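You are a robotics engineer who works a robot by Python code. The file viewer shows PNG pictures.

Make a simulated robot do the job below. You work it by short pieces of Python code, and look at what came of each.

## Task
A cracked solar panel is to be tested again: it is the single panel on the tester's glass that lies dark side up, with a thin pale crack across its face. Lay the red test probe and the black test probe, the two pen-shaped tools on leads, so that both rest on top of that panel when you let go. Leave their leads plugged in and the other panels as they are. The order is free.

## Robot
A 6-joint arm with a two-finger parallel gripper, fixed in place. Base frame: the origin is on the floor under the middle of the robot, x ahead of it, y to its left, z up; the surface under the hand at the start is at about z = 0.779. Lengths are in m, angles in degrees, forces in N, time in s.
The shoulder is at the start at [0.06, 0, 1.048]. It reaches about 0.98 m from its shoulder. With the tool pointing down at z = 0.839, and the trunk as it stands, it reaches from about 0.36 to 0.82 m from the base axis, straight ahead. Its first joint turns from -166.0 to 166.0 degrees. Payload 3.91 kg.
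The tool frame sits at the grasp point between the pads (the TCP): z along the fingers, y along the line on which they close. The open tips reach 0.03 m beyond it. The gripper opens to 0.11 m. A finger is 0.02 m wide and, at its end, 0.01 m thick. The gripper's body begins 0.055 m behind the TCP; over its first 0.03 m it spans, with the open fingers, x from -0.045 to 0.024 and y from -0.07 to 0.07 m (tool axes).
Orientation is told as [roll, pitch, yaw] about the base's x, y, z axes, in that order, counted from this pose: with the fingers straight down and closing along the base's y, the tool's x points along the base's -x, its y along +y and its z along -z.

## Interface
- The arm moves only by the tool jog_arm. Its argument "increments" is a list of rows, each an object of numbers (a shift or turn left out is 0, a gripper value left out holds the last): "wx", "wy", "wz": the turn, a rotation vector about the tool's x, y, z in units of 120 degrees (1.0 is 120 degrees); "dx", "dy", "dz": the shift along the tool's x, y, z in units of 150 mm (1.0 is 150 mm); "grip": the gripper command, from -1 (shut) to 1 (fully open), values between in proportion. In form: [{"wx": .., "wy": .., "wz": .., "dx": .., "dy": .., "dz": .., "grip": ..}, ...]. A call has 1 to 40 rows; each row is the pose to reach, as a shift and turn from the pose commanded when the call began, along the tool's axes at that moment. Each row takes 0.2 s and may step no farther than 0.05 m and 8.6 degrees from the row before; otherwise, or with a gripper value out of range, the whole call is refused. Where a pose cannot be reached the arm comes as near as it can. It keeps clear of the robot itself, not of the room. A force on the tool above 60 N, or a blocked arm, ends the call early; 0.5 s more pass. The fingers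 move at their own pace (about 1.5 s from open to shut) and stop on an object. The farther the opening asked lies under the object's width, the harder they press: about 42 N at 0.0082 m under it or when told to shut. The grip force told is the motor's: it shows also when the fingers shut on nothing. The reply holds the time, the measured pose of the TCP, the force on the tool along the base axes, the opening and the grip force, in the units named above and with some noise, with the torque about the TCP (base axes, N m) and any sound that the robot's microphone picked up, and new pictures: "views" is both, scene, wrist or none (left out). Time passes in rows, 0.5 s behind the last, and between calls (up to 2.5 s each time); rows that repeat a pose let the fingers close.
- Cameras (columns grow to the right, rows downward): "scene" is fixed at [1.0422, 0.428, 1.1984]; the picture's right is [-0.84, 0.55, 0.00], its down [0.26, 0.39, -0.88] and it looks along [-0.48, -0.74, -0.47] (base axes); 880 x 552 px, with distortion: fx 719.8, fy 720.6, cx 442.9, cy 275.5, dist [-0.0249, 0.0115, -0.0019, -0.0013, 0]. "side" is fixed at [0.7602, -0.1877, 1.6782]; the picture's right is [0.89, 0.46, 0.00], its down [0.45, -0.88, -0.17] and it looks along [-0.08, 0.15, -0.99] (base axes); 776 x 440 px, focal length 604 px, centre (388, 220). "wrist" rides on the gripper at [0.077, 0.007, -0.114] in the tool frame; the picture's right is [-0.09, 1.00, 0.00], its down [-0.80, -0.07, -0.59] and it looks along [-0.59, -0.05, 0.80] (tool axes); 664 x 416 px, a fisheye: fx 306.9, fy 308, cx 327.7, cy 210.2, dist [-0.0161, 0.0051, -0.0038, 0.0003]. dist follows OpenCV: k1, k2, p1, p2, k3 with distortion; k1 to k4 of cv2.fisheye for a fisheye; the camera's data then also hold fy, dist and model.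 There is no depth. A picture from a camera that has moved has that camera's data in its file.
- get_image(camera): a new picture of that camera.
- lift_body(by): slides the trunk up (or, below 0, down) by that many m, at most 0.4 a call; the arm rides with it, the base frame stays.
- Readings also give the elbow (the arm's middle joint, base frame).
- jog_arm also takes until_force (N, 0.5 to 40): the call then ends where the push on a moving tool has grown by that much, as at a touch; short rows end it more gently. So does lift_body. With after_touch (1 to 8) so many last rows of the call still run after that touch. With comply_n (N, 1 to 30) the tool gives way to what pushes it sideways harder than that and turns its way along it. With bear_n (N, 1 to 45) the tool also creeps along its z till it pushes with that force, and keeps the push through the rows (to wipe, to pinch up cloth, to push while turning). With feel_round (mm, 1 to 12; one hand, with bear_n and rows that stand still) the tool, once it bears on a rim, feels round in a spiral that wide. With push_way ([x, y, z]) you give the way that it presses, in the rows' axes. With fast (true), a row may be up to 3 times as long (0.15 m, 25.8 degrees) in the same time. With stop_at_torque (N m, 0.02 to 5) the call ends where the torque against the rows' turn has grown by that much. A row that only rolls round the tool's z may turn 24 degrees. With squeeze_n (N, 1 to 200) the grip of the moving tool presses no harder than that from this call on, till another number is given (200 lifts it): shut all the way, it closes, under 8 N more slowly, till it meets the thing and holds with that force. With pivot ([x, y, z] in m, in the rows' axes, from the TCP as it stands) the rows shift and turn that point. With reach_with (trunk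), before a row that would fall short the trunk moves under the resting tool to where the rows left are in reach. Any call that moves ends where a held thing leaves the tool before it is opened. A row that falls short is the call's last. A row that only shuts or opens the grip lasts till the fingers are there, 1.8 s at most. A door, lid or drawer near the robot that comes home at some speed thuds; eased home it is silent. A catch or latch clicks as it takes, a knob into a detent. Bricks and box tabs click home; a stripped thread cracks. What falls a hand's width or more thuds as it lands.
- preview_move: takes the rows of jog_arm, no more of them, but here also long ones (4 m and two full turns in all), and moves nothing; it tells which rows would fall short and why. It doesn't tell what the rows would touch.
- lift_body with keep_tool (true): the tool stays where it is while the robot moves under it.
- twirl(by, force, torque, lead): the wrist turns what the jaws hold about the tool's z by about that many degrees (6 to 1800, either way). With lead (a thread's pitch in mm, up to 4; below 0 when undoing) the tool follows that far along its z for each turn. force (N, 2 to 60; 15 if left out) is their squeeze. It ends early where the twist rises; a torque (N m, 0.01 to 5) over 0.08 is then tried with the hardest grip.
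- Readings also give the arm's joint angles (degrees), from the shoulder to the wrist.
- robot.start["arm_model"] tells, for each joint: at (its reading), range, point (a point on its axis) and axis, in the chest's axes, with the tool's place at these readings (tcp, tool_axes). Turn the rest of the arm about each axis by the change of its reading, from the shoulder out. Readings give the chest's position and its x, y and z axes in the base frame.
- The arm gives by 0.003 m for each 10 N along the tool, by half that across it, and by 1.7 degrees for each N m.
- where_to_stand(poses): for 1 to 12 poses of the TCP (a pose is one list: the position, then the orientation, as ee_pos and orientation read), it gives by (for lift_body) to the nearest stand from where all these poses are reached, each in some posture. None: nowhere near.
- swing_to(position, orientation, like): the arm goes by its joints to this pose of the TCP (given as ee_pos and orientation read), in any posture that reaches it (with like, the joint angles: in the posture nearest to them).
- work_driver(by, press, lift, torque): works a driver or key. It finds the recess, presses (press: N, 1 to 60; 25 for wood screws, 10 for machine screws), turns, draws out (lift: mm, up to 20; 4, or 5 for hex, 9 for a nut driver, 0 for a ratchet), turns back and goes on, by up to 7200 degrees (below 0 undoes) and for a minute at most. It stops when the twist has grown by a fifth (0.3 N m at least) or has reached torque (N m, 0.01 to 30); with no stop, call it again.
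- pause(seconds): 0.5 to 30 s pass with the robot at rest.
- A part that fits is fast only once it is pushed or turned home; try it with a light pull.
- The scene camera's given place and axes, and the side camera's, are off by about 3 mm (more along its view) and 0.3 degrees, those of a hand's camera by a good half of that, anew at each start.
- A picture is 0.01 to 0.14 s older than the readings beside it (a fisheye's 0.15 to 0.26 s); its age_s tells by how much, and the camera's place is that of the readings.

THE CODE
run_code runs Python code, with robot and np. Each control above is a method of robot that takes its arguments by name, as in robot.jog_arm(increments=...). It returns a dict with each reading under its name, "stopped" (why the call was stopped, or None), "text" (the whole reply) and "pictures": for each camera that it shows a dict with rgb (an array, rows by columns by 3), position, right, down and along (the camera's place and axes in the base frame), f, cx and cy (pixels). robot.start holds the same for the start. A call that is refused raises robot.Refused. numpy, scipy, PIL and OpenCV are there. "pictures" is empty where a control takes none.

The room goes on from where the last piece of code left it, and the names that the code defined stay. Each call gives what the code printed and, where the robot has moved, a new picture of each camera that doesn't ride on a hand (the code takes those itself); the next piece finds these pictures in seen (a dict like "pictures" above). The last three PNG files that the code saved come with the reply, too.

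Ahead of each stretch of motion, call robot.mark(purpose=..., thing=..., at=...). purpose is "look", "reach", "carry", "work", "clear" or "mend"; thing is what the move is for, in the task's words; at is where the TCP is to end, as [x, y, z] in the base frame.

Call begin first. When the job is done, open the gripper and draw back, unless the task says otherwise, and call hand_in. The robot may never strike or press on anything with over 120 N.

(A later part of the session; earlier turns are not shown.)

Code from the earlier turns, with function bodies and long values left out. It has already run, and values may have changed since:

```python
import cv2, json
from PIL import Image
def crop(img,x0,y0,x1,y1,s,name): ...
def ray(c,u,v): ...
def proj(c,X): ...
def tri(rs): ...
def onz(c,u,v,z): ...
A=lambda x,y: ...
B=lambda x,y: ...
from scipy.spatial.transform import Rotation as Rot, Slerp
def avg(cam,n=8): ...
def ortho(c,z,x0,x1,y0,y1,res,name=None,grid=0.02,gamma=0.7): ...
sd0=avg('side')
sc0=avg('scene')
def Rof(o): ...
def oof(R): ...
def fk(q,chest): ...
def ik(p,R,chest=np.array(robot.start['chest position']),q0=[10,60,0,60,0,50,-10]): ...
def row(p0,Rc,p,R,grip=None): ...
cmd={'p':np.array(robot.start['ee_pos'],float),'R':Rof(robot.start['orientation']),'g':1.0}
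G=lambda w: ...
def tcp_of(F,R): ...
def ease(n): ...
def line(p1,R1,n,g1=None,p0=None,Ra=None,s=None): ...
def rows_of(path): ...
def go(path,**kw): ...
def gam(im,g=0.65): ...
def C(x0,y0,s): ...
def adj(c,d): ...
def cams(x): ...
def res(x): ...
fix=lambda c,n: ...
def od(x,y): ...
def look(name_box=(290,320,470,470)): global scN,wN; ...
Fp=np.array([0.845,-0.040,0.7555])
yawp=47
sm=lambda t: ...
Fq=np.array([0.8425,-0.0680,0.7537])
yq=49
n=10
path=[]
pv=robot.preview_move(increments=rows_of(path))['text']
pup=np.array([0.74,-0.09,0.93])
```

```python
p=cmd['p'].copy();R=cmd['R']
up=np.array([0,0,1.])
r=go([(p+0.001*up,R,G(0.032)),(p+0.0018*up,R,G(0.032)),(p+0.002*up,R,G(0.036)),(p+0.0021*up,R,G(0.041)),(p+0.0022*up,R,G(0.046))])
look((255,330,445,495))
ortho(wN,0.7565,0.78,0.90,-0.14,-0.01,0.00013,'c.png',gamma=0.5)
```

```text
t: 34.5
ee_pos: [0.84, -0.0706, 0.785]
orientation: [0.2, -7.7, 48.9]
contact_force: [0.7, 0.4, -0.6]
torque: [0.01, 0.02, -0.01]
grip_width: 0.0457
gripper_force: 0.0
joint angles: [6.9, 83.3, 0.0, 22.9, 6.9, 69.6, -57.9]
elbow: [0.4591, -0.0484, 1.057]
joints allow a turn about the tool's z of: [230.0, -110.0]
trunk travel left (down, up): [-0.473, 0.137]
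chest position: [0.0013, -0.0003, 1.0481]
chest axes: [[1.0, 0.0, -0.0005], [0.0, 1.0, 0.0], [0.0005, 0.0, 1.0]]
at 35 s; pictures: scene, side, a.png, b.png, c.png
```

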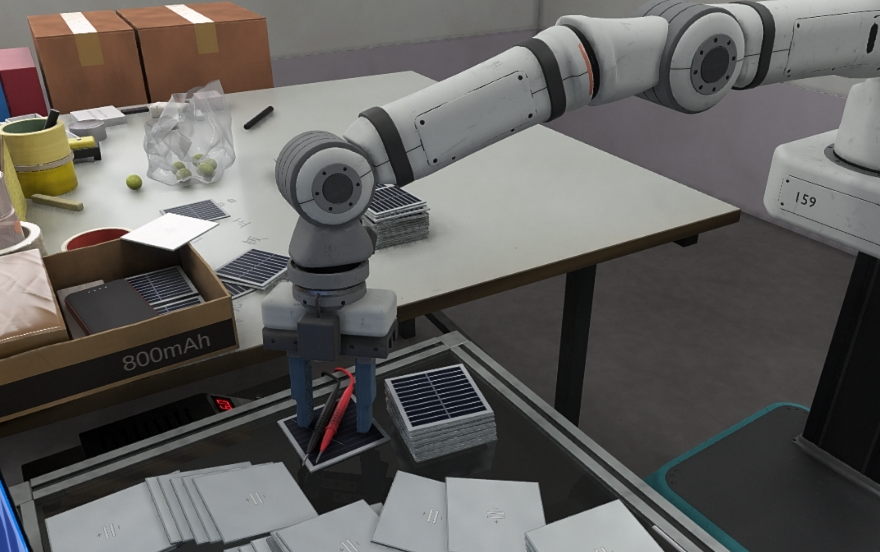

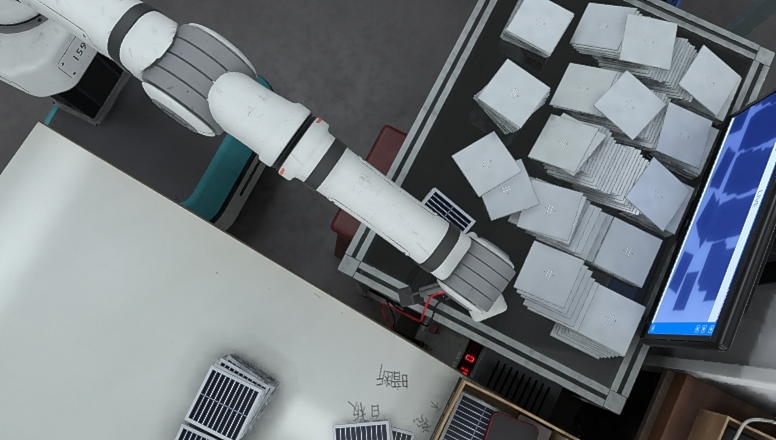

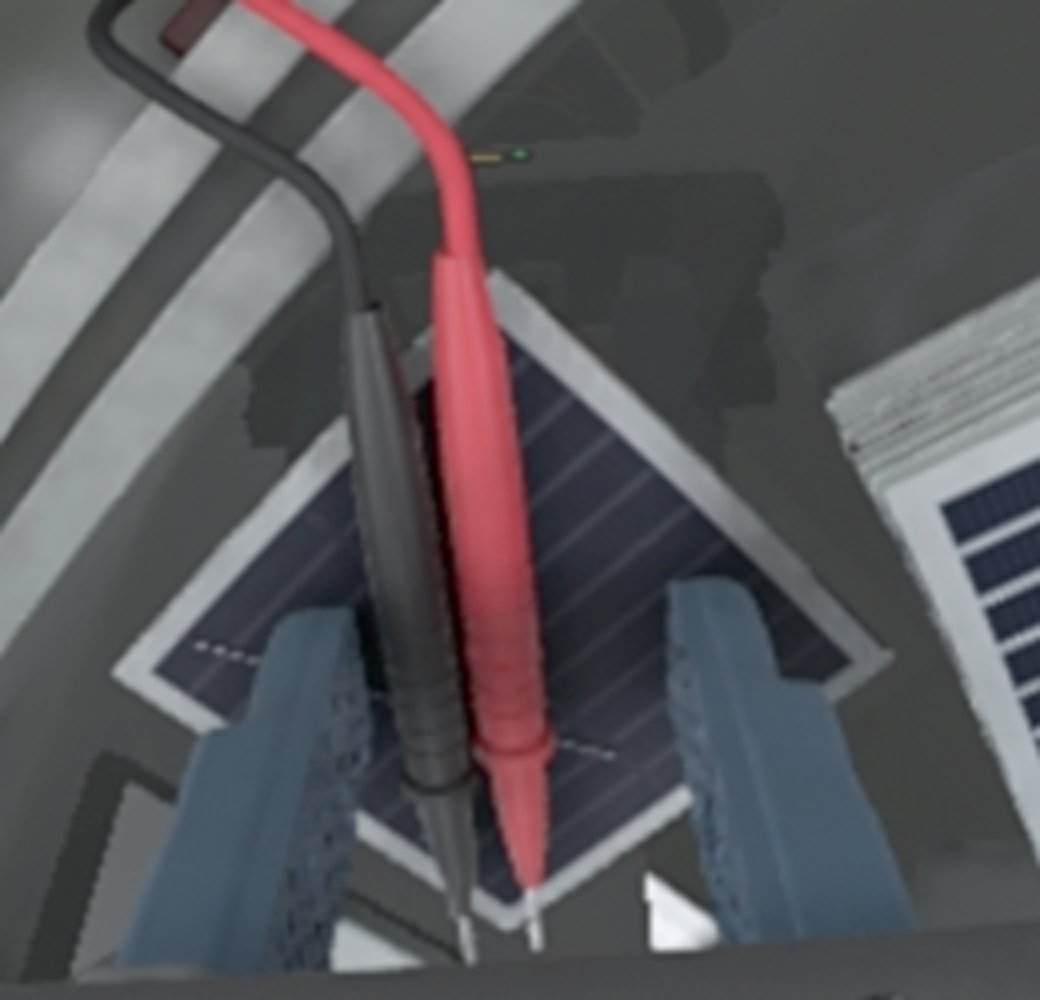

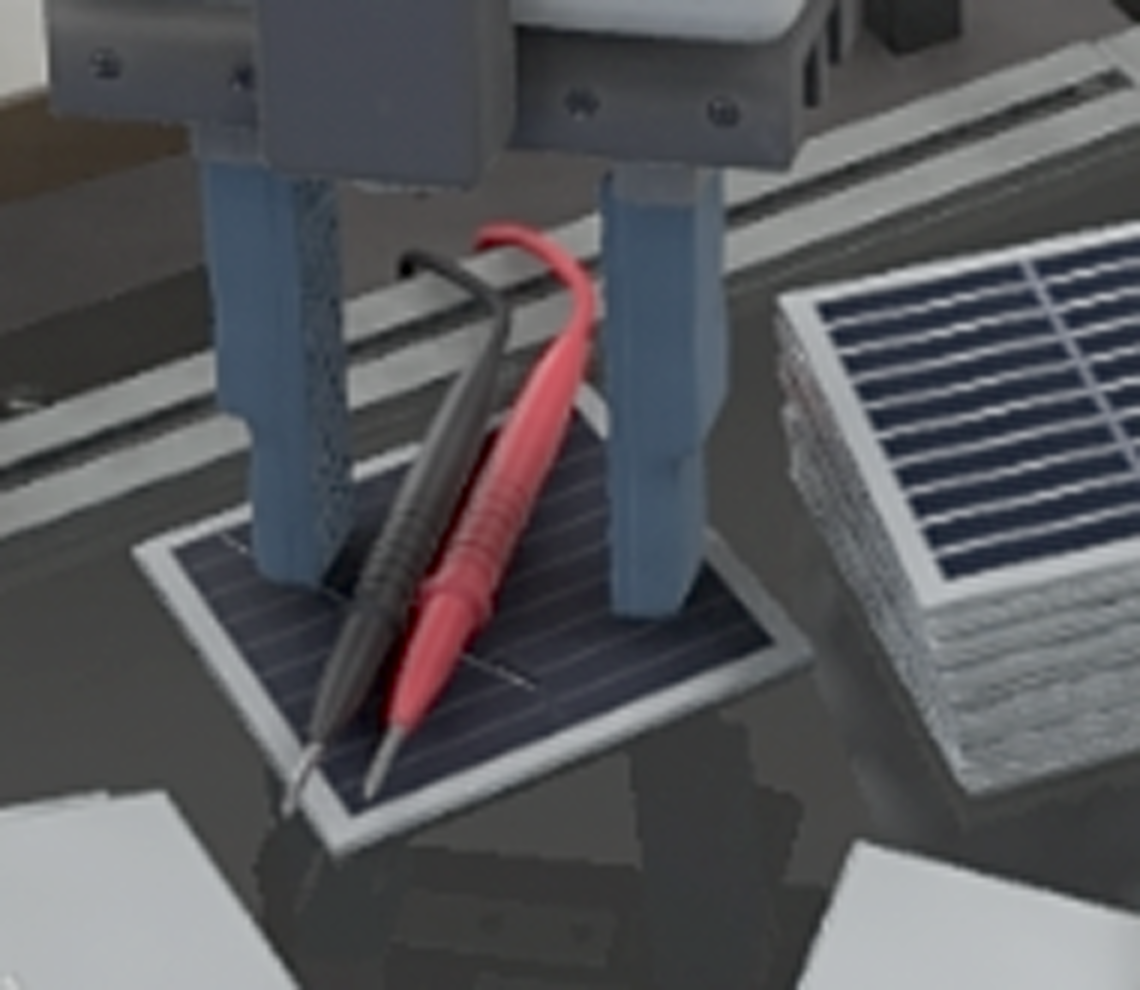

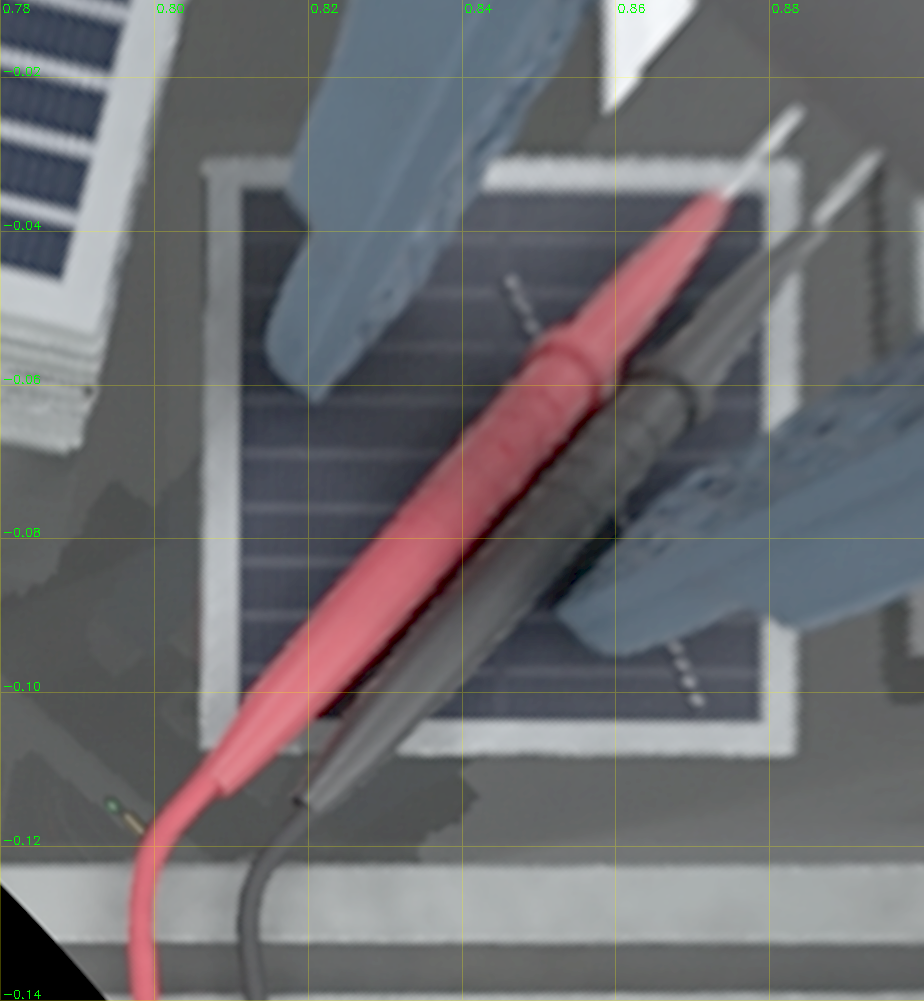

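```python
wA,scA=wN,scN
look((255,330,445,495))
print(robot.get_image(camera='wrist').get('t'))
d=np.abs(wN['rgb'].astype(int)-wA['rgb']).max(2)
a=gam(wA['rgb'])[0:250,240:420];b=gam(wN['rgb'])[0:250,240:420];dd=np.repeat(np.clip(d*5,0,255).astype(np.uint8)[0:250,240:420,None],3,2)
Image.fromarray(cv2.resize(np.hstack([a,b,dd]),None,fx=3,fy=3,interpolation=cv2.INTER_CUBIC)).save('a.png')
```

```text
None
at 35 s; pictures: b.png, a.png
```

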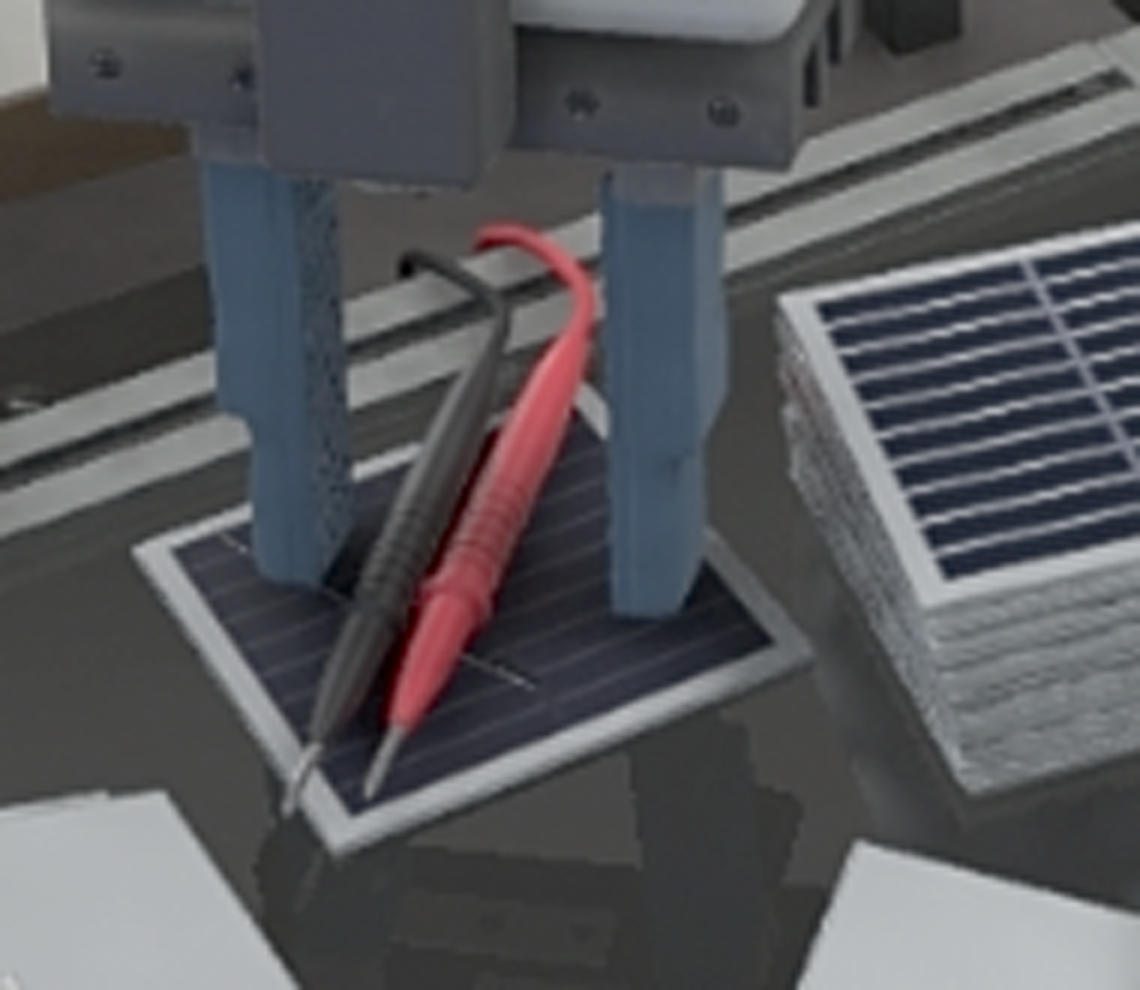

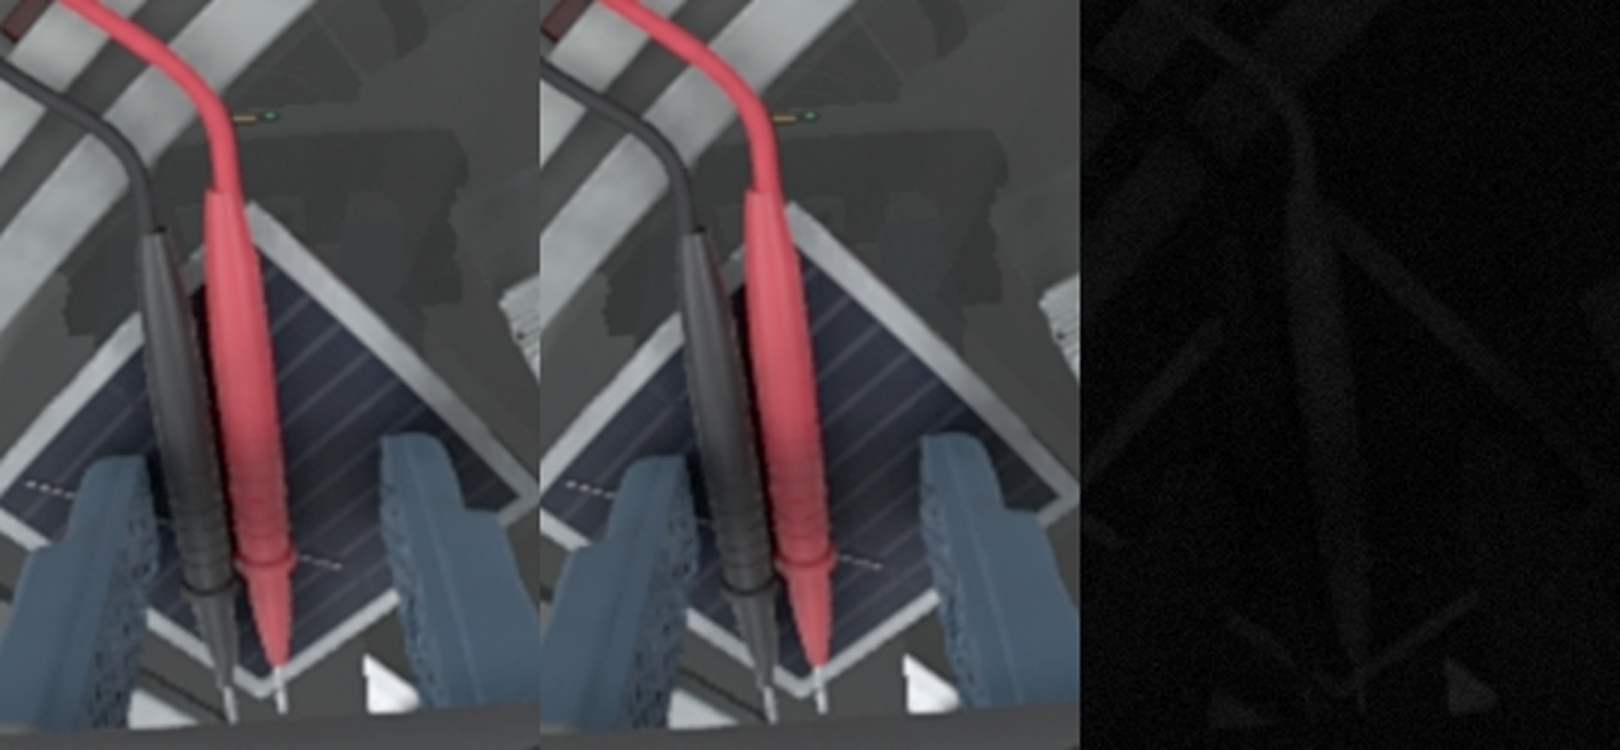

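```python
pa=cmd['p'].copy();Ra=cmd['R'];pend=np.array([0.72,-0.10,0.92]);Rend=Rof([0,-8,30])
c1=pa+np.array([-0.002,-0.004,0.085]);c2=pa+np.array([-0.03,-0.012,0.125])
sl=Slerp([0,1],Rot.from_matrix([Ra,Rend]));path=[]
for u in ease(12):
    p=(1-u)**3*pa+3*u*(1-u)**2*c1+3*u*u*(1-u)*c2+u**3*pend
    k=float(sm((u-0.25)/0.75))
    path.append((p,sl(k).as_matrix(),min(1.0,G(0.046+(0.11-0.046)*k))))
print(robot.preview_move(increments=rows_of(path))['text'])
robot.mark(purpose='clear',thing='red and black test probes',at=[float(v) for v in pend])
r=go(path)
look((255,330,445,495))
sdE=fix(avg('side',6),'side')
Image.fromarray(cv2.resize(gam(wN['rgb']),None,fx=2,fy=2,interpolation=cv2.INTER_CUBIC)).save('a.png')
ortho(sdE,0.754,0.66,0.96,-0.22,0.06,0.0003,'c.png')
```

```text
every row is in reach
t: 37.3
ee_pos: [0.7213, -0.1001, 0.9185]
orientation: [-0.1, -7.9, 30.2]
contact_force: [-0.7, -0.5, 0.3]
torque: [-0.02, -0.03, 0.01]
grip_width: 0.1084
gripper_force: 0.0
joint angles: [10.1, 46.7, 0.0, 76.8, 6.5, 50.6, -44.2]
elbow: [0.3727, -0.0553, 1.2939]
joints allow a turn about the tool's z of: [210.0, -120.0]
trunk travel left (down, up): [-0.473, 0.137]
chest position: [0.001, -0.0004, 1.0481]
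chest axes: [[1.0, 0.0, -0.0002], [0.0, 1.0, 0.0001], [0.0002, -0.0001, 1.0]]
at 37 s; pictures: scene, side, b.png, a.png, c.png
```

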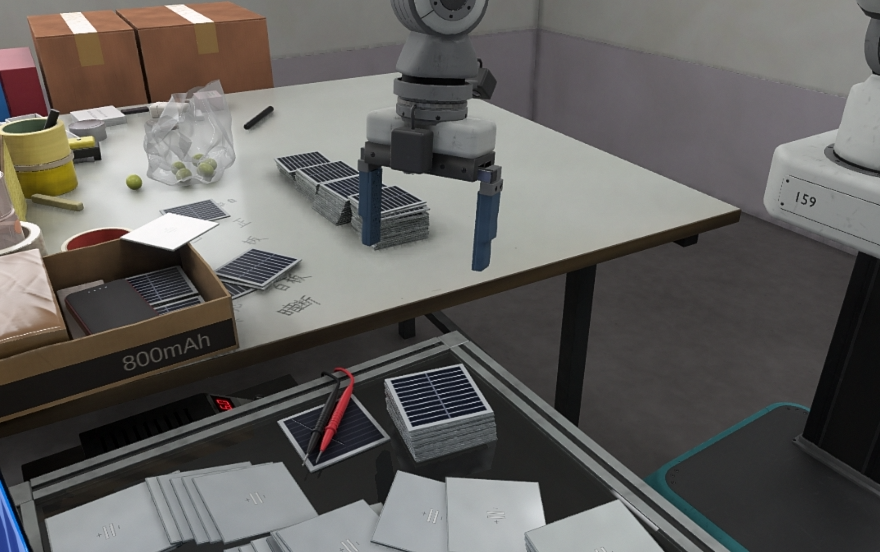

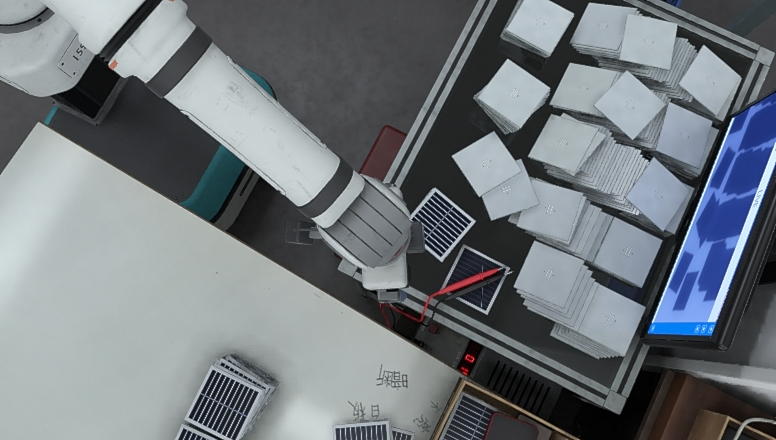

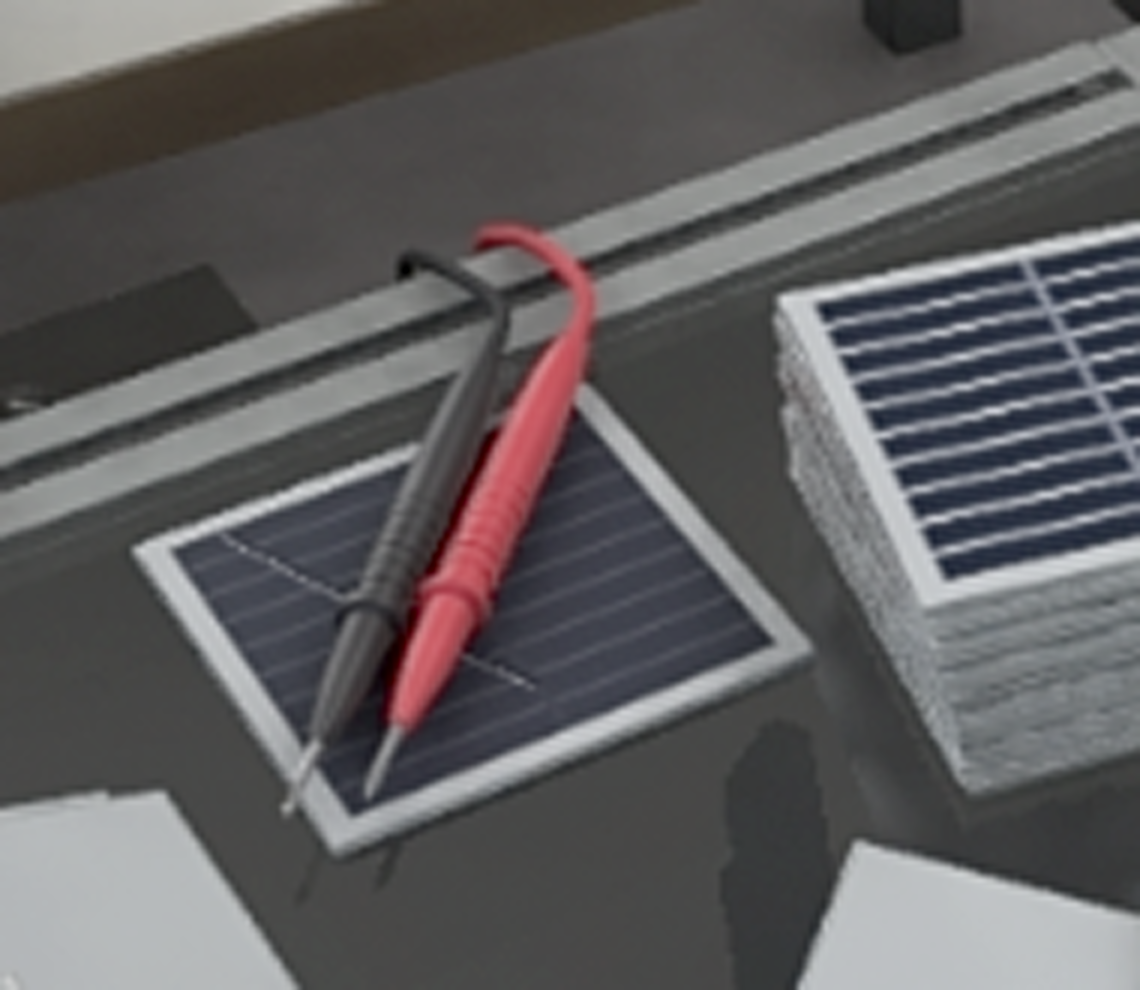

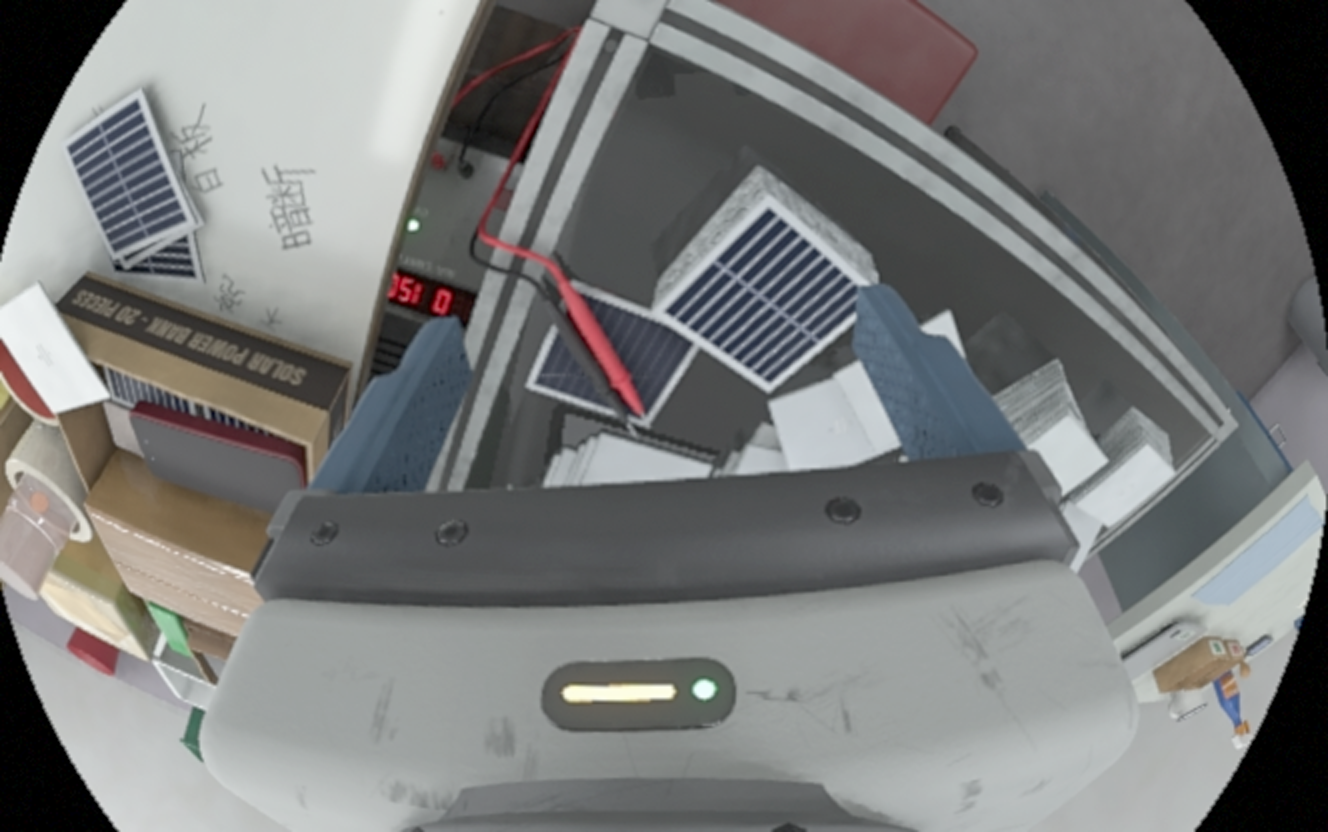

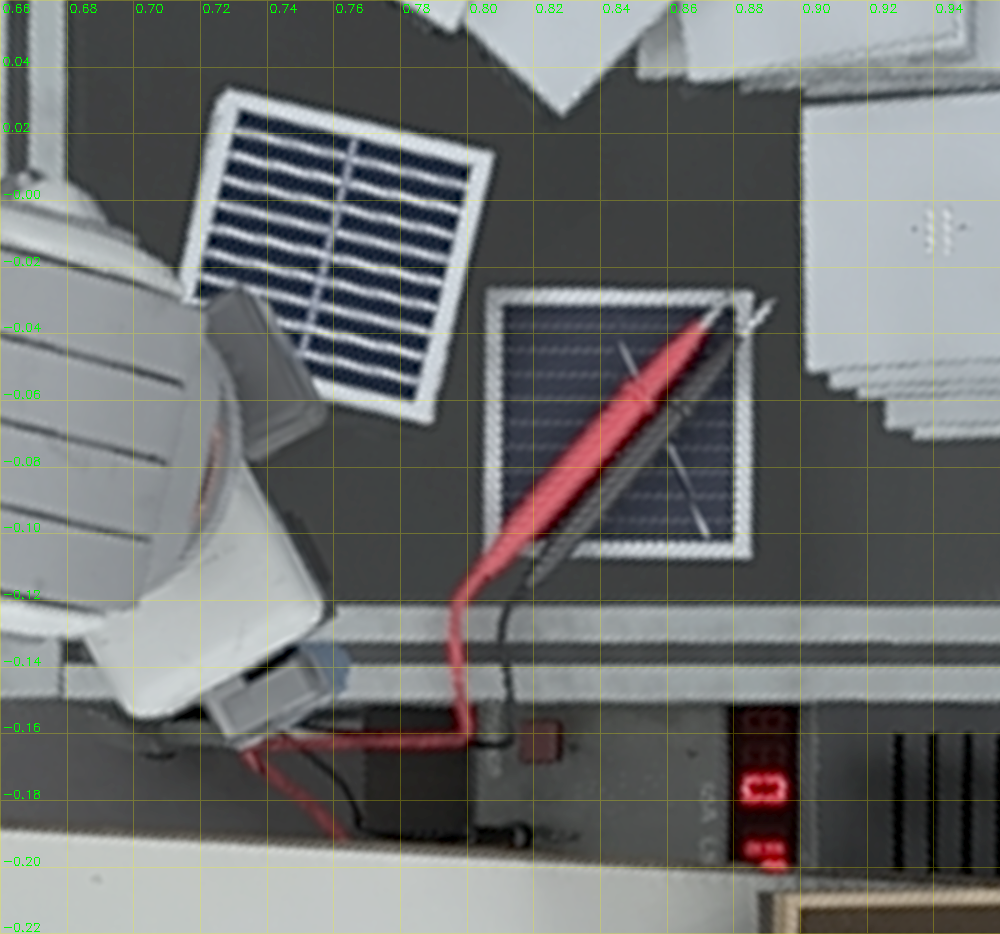

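```python
def df(a,b): return np.clip(np.abs(a['rgb'].astype(int)-b['rgb']).max(2)*3,0,255).astype(np.uint8)
Image.fromarray(df(sdE,sd0)).save('a.png');Image.fromarray(df(scN,sc0)).save('b.png')
crop(df(scN,scA),255,330,445,495,4,'c.png')
```

```text
at 37 s; pictures: a.png, b.png, c.png
```

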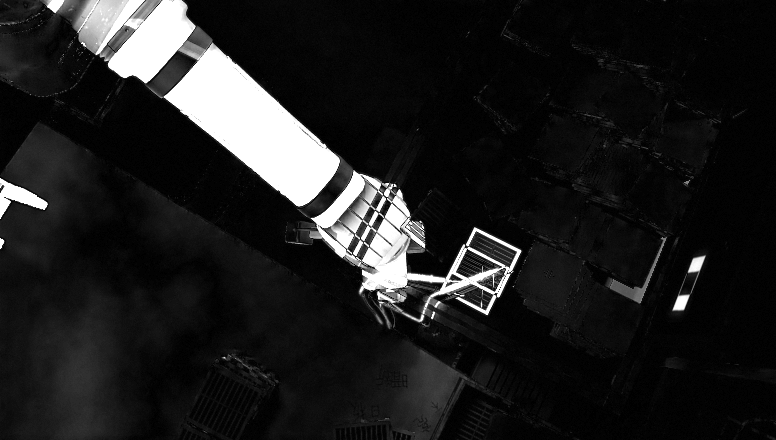

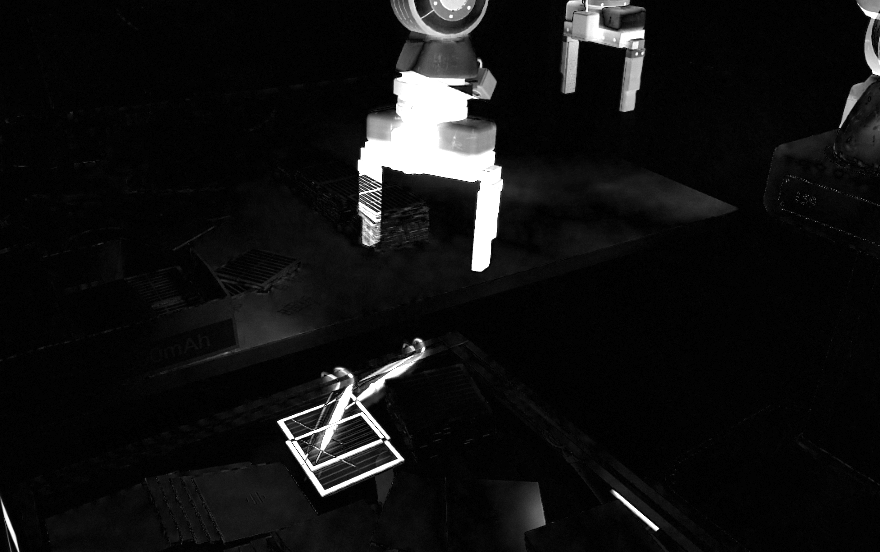

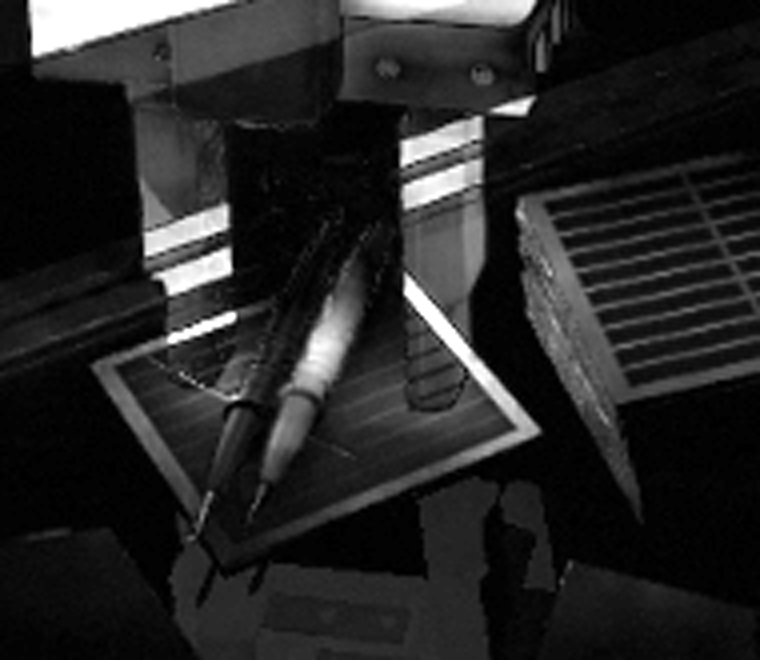

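Request:
hand_in()

```text
Handed in.
```

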